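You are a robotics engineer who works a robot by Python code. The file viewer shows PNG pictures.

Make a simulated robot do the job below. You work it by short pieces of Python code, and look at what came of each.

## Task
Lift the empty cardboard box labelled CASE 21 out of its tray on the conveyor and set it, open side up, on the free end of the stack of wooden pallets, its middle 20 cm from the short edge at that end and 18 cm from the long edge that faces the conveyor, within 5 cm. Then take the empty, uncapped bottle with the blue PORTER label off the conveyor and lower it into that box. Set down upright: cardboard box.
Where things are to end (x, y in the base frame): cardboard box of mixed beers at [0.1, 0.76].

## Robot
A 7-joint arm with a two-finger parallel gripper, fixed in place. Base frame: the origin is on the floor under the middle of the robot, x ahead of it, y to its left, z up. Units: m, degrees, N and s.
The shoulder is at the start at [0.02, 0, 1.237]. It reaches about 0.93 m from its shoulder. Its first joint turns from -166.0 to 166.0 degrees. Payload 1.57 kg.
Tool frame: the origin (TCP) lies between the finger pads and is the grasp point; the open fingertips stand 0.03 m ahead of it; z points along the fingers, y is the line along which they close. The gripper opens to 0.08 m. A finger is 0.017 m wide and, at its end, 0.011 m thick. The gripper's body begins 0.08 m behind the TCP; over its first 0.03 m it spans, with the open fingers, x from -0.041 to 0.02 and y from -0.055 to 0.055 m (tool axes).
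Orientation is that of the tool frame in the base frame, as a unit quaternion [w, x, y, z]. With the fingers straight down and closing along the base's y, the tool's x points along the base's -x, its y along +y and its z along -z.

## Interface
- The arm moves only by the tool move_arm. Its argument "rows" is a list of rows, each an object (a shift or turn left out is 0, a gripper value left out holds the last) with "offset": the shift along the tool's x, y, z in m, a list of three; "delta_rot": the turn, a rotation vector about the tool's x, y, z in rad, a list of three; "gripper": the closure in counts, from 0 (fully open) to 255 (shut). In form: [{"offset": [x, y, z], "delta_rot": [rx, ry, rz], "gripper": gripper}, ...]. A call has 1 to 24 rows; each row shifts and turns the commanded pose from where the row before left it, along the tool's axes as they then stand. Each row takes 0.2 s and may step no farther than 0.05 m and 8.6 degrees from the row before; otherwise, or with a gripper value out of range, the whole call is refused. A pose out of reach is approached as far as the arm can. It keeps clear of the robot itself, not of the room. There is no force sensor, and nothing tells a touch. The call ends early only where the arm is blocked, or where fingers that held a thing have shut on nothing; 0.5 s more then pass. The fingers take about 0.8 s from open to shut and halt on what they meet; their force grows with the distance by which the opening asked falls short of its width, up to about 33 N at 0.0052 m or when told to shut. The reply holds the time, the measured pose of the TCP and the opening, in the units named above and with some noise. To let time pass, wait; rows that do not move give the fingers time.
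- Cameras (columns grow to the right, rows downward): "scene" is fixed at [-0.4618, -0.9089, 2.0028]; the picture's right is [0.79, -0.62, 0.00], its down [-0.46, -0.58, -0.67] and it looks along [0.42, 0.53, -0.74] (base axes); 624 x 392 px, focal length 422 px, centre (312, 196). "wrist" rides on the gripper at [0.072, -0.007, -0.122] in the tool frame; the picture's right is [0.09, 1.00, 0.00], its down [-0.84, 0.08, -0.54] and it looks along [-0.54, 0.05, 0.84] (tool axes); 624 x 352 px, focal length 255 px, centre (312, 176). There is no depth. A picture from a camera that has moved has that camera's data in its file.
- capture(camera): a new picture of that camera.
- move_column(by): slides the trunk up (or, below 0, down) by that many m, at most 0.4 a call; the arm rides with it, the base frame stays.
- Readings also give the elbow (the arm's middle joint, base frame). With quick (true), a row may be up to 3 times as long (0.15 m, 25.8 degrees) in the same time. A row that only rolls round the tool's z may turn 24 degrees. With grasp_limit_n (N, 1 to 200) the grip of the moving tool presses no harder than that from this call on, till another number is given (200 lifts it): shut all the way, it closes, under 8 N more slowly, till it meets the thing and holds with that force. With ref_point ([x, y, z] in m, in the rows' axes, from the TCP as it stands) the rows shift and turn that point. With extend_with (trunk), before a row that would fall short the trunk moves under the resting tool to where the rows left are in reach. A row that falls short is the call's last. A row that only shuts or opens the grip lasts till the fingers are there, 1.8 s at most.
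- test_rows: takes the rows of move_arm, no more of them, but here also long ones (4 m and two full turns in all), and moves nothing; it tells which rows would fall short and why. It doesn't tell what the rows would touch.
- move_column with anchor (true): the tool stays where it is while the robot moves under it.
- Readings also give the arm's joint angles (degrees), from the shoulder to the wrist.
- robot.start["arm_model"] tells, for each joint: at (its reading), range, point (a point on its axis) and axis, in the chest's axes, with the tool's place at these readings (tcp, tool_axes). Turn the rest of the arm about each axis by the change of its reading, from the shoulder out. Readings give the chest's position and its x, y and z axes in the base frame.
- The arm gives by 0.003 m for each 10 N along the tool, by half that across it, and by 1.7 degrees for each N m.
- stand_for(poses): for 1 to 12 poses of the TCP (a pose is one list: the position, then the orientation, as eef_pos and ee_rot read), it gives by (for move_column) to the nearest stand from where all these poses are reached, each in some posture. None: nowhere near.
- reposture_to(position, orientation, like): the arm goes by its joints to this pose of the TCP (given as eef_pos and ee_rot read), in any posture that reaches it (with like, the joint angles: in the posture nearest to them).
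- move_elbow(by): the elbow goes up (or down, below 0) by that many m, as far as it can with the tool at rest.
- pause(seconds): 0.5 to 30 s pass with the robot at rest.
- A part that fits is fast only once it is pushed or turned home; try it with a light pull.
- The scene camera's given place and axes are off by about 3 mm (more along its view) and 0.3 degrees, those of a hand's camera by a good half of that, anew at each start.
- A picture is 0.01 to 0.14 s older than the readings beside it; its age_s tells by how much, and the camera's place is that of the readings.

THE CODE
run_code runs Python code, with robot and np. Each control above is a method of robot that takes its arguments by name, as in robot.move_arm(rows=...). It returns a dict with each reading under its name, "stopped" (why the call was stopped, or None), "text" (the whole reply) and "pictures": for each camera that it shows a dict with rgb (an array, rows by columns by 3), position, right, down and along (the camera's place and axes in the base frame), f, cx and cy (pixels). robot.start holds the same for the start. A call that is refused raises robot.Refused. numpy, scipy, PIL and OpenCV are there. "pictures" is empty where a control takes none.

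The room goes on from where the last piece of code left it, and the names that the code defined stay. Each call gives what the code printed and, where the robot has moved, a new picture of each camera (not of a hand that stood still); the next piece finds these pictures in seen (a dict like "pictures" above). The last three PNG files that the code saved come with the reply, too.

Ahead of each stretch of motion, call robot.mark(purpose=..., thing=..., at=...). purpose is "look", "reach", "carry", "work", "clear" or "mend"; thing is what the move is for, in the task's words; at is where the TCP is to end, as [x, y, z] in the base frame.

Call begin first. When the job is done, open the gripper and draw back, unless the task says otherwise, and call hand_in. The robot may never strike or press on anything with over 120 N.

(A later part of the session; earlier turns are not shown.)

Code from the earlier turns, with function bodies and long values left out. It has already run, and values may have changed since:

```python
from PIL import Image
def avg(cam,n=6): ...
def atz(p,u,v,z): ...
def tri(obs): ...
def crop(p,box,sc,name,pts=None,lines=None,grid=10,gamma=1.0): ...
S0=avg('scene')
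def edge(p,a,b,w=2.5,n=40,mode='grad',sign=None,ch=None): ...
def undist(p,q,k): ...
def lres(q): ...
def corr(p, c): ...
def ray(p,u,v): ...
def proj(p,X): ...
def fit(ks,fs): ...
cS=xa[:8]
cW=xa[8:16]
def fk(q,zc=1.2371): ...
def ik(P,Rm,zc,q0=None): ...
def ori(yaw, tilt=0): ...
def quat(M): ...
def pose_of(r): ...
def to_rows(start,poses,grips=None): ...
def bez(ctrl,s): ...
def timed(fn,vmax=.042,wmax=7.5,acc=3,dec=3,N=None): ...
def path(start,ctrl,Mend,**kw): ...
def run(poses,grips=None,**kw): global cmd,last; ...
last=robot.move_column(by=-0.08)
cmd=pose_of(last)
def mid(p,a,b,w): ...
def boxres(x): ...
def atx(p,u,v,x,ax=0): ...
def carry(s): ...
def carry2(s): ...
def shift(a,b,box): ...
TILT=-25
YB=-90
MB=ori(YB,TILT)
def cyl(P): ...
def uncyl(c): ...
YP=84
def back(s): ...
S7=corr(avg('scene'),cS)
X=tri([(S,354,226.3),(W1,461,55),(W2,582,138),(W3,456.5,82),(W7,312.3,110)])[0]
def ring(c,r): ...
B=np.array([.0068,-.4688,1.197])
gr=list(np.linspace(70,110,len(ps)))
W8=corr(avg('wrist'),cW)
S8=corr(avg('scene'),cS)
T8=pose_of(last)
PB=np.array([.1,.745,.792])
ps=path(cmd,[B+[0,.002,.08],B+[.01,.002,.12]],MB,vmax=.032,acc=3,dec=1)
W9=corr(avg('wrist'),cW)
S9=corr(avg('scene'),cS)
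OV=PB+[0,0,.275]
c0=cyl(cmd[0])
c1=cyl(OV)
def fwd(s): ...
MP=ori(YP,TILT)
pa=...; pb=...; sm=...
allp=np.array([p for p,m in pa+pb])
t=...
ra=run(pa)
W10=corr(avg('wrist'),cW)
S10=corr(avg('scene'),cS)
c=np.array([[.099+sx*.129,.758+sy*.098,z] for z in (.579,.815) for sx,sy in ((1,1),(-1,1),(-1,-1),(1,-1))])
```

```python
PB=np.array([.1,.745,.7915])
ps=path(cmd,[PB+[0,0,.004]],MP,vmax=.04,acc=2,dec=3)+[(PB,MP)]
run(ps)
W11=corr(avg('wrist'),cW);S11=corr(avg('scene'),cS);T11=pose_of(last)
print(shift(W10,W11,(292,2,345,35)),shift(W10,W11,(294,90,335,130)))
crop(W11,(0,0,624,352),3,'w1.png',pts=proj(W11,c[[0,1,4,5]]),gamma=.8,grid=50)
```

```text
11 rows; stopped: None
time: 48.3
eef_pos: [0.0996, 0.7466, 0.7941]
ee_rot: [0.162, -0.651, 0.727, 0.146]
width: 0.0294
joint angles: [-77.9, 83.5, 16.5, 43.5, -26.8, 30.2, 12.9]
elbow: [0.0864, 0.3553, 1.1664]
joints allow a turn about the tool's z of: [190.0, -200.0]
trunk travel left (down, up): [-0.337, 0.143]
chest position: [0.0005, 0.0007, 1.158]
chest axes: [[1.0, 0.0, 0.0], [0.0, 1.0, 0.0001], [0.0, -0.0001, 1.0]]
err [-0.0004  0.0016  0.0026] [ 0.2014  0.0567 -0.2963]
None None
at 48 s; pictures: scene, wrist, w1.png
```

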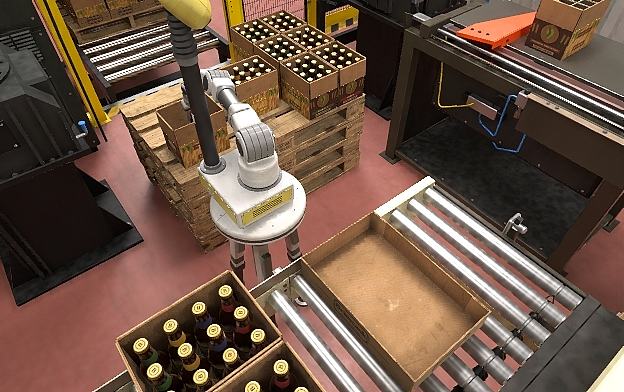

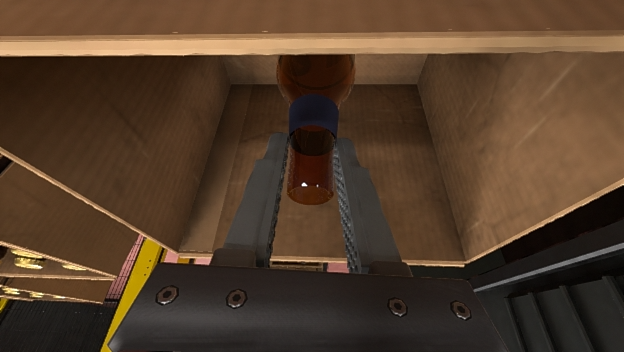

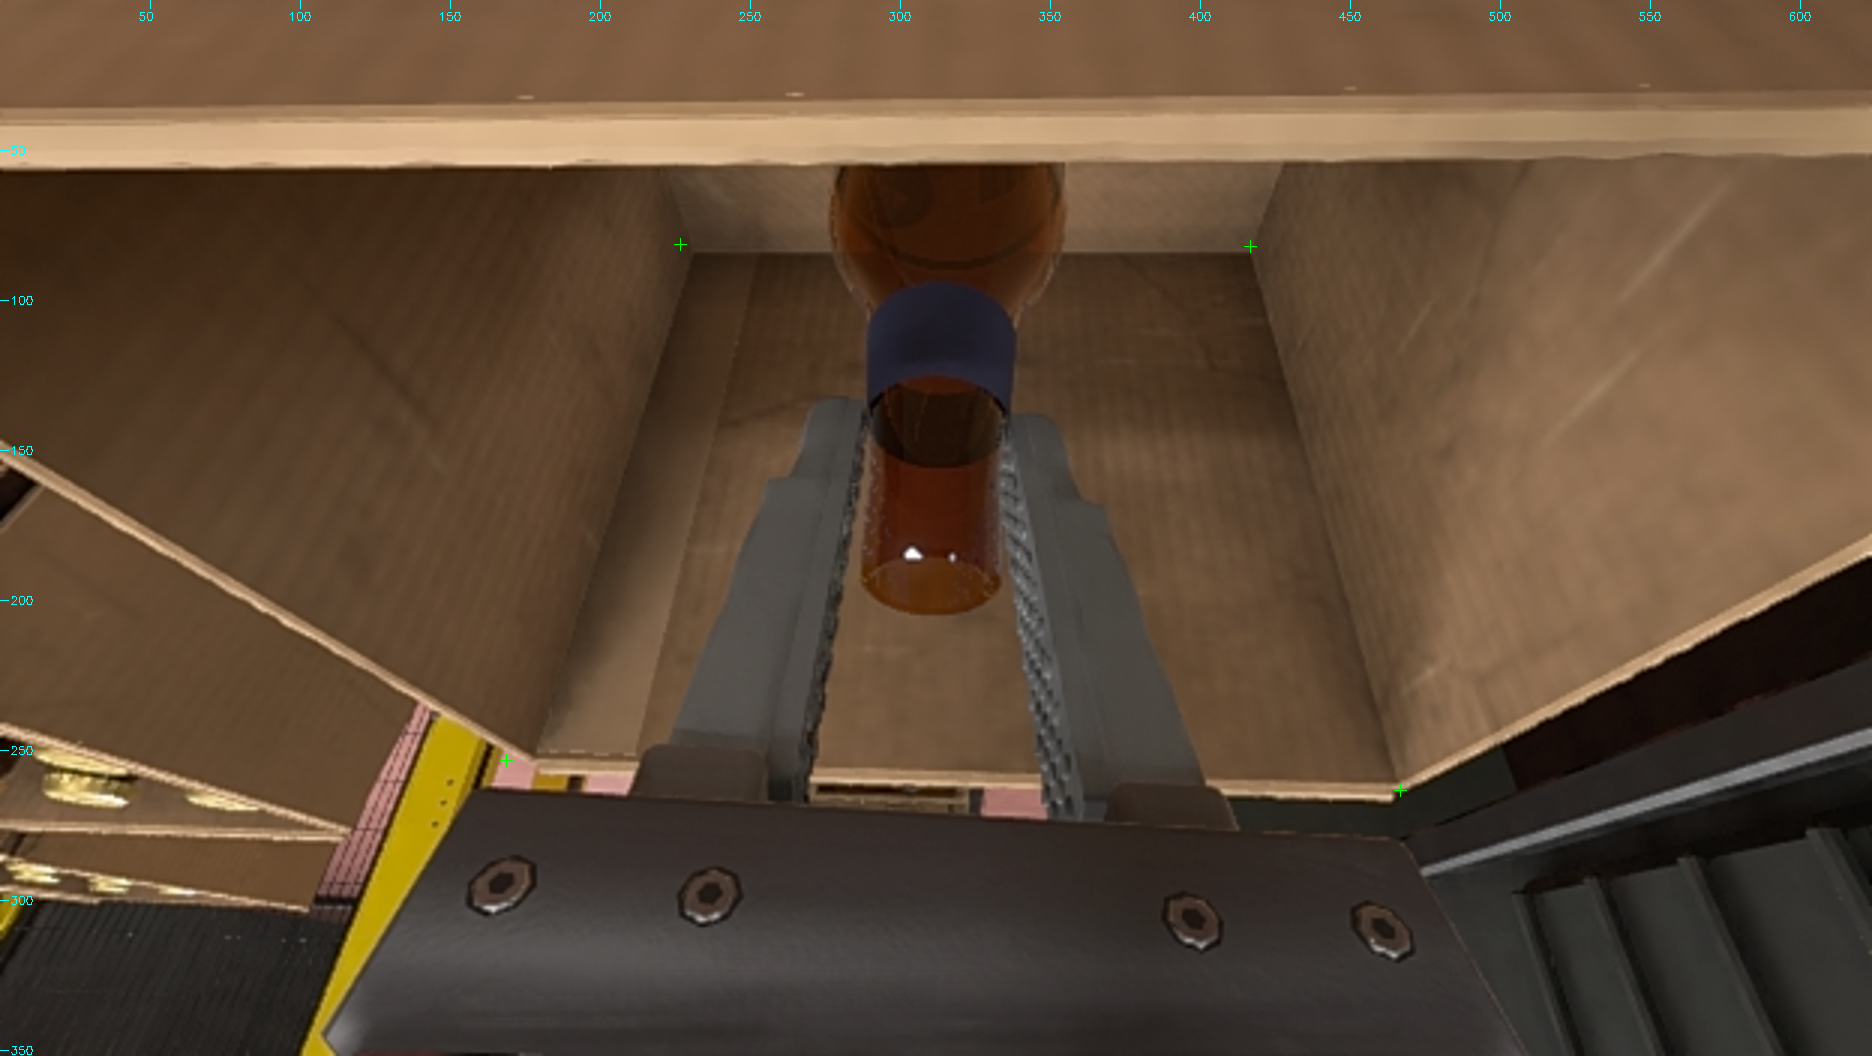

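```python
END=np.array([.095,.70,.97])
robot.mark(purpose='clear',thing='empty, uncapped bottle with the blue PORTER label',at=END.tolist())
P0=cmd[0].copy()
ps=timed(lambda s:(bez([P0,P0+[0,-.005,.10],END],s),ori(YP,TILT+14*s*s)),vmax=.04,acc=2,dec=2)
t=robot.test_rows(rows=to_rows(cmd,ps))['text'];print(t);assert t.startswith('every row')
run([cmd]+ps,[0]+[None]*len(ps))
W12=corr(avg('wrist'),cW);S12=corr(avg('scene'),cS)
bc=T11[0]+T11[1]@(T8[1].T@(X-T8[0]));print(bc)
crop(W12,(0,0,624,352),3,'w1.png',pts=proj(W12,np.r_[c,ring(bc,.013),ring([bc[0],bc[1],.582],.03)]),gamma=.7,grid=50)
Image.fromarray(np.vstack([S0['rgb'],S12['rgb']])).resize((1248,1568),Image.BICUBIC).save('s1.png')
```

```text
every row is in reach
8 rows; stopped: None
time: 50.8
eef_pos: [0.0958, 0.7009, 0.9706]
ee_rot: [0.072, -0.667, 0.738, 0.065]
width: 0.0802
joint angles: [-75.6, 64.0, 20.4, 50.2, -21.6, 57.4, 9.0]
elbow: [0.0914, 0.332, 1.2896]
joints allow a turn about the tool's z of: [180.0, -190.0]
trunk travel left (down, up): [-0.337, 0.143]
chest position: [0.0005, 0.0007, 1.1579]
chest axes: [[1.0, 0.0, 0.0], [0.0, 1.0, 0.0001], [0.0, -0.0001, 1.0]]
err [0.0008 0.0009 0.0006] [ 0.1374 -0.0204  0.2136]
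[0.0999 0.752  0.8117]
at 51 s; pictures: scene, wrist, w1.png, s1.png
```

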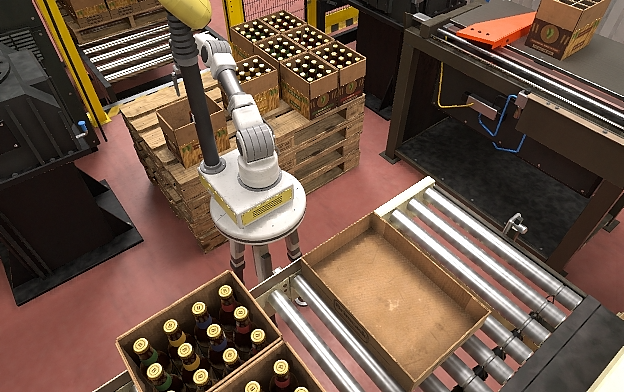

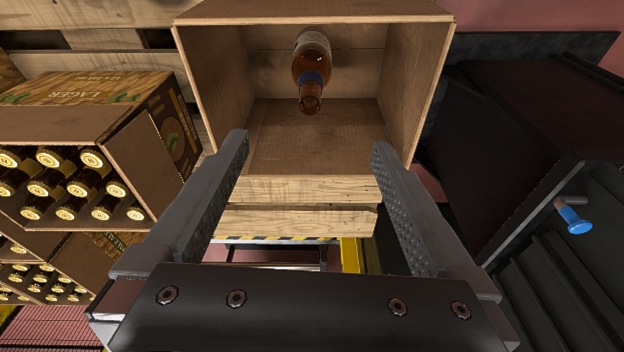

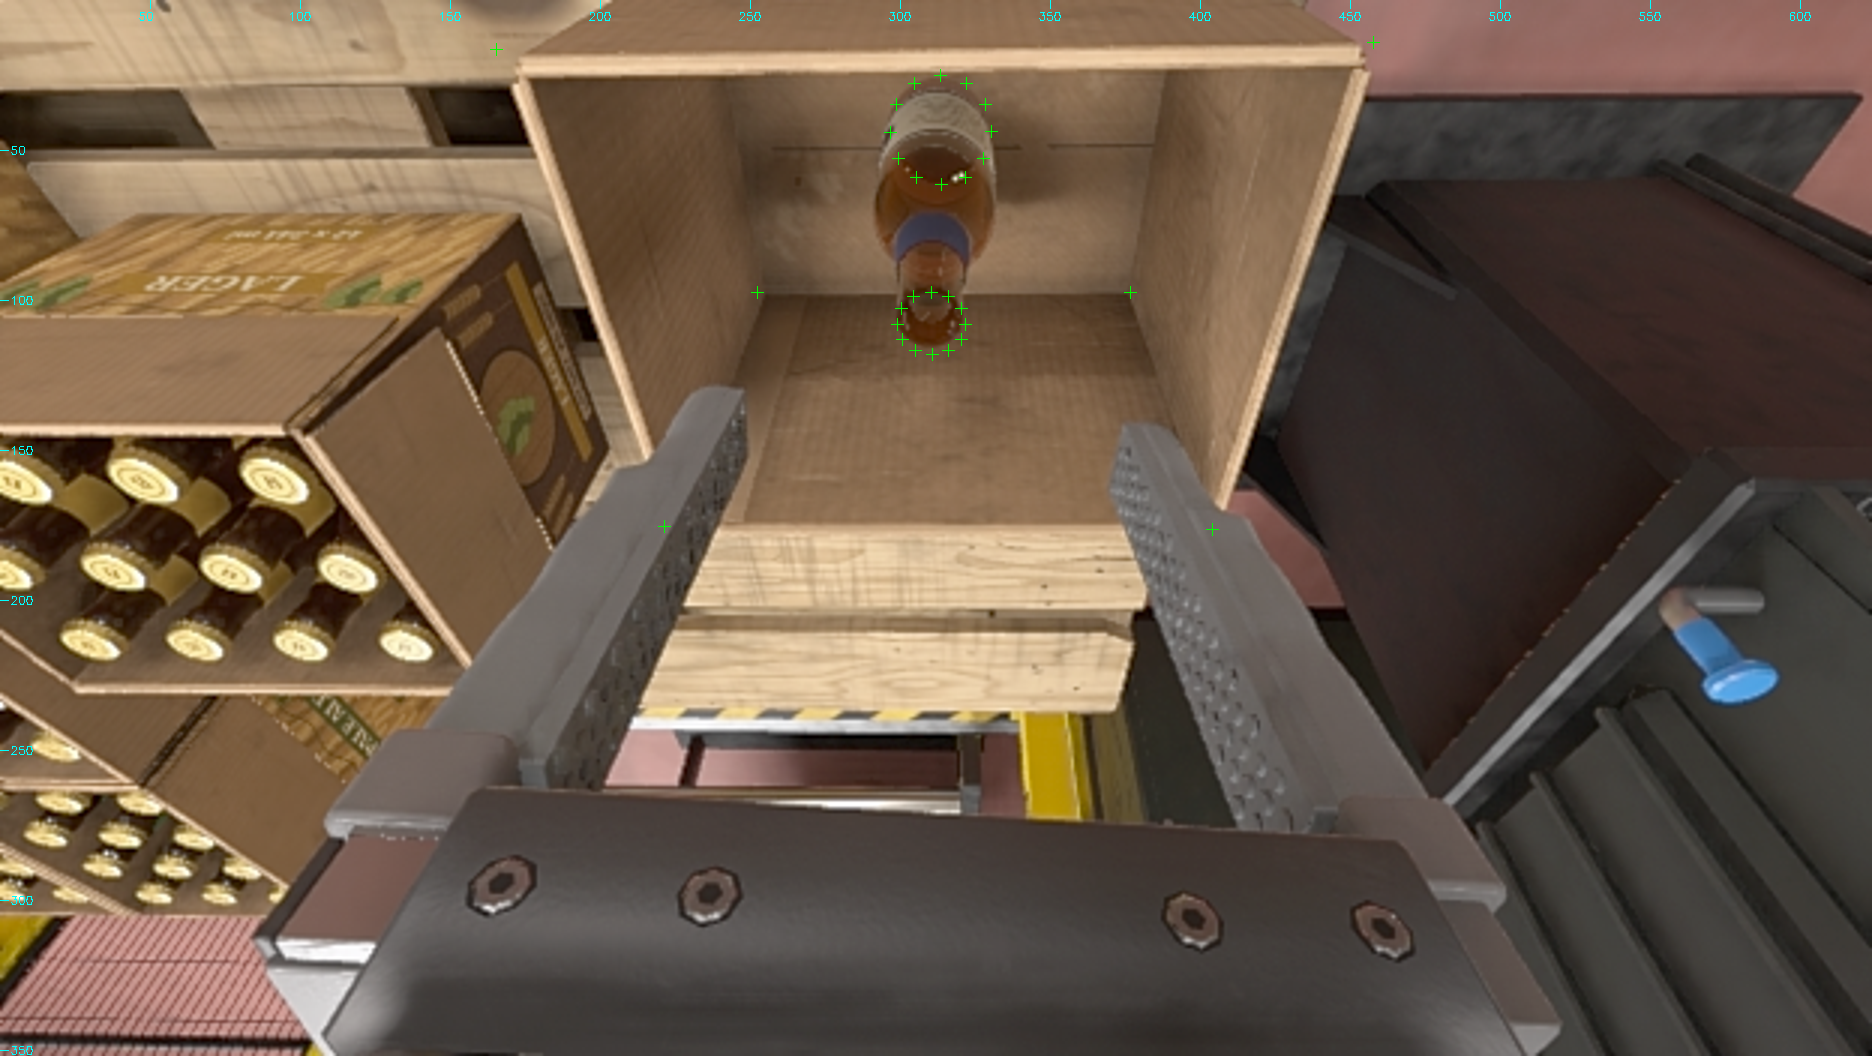

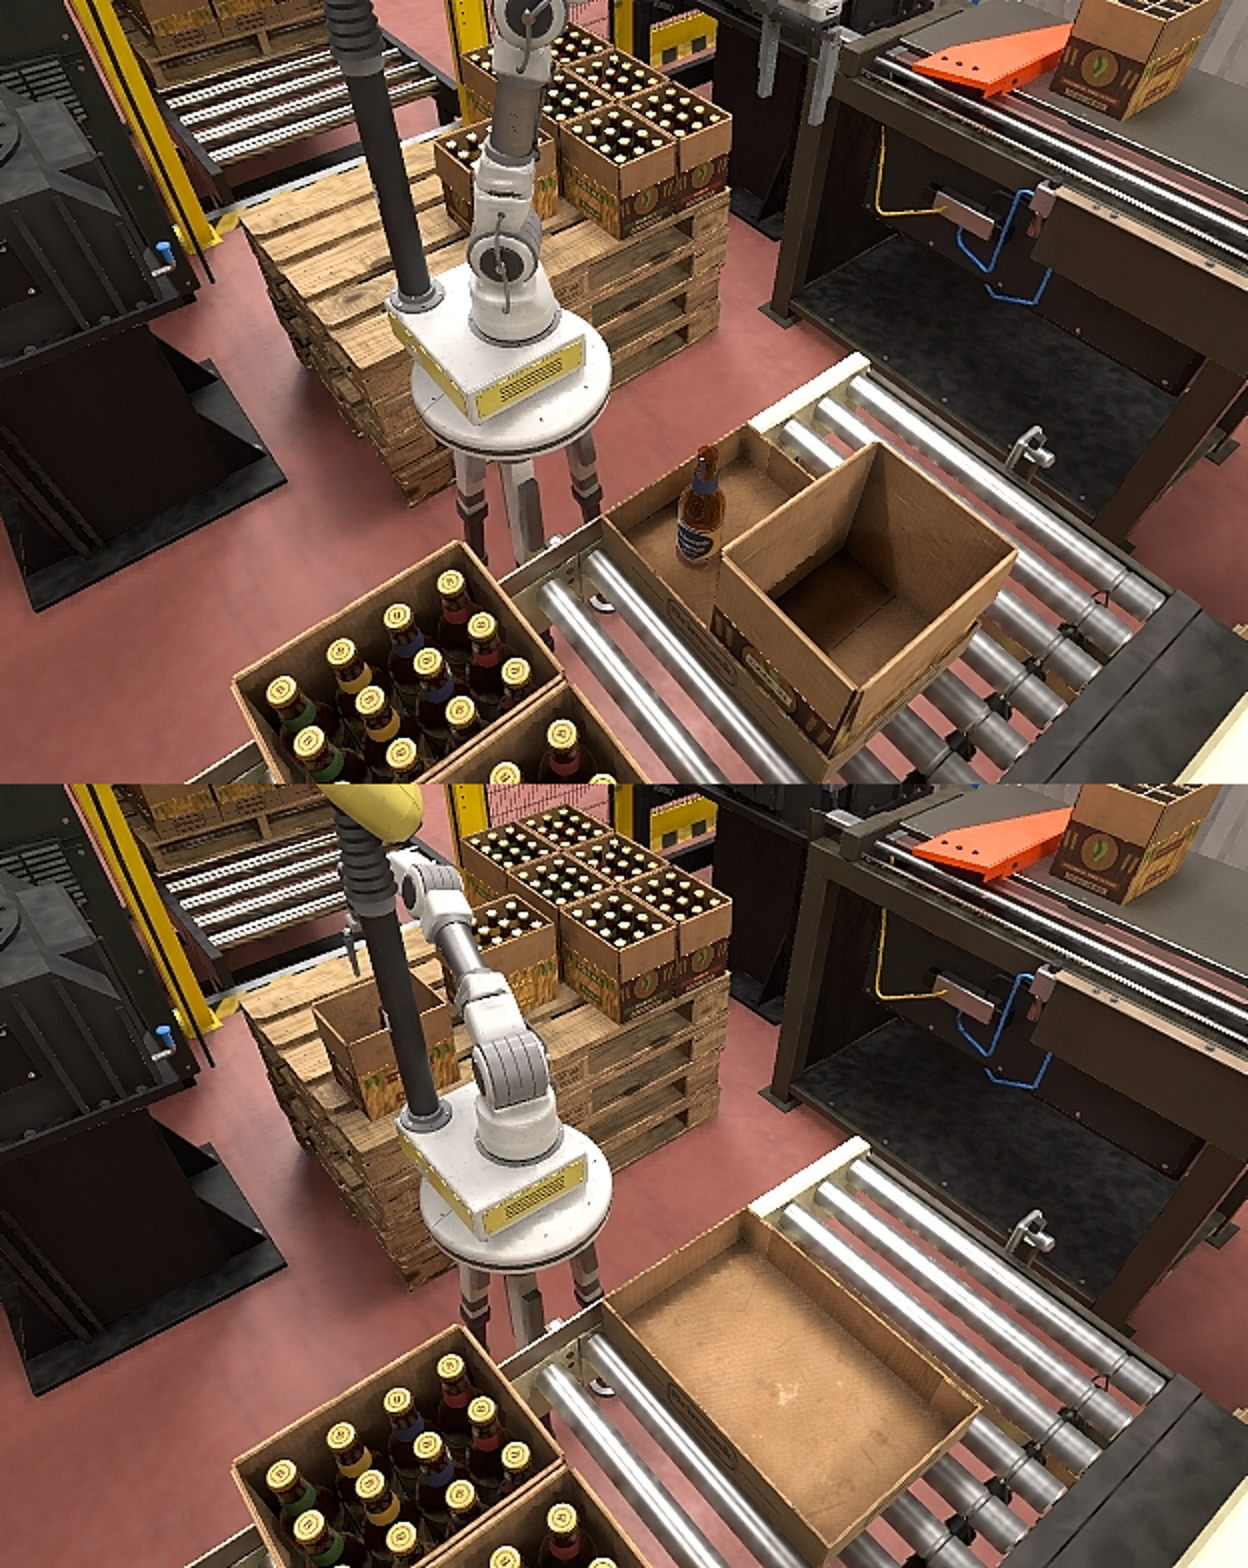

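Request:
hand_in()

```text
Handed in.
```

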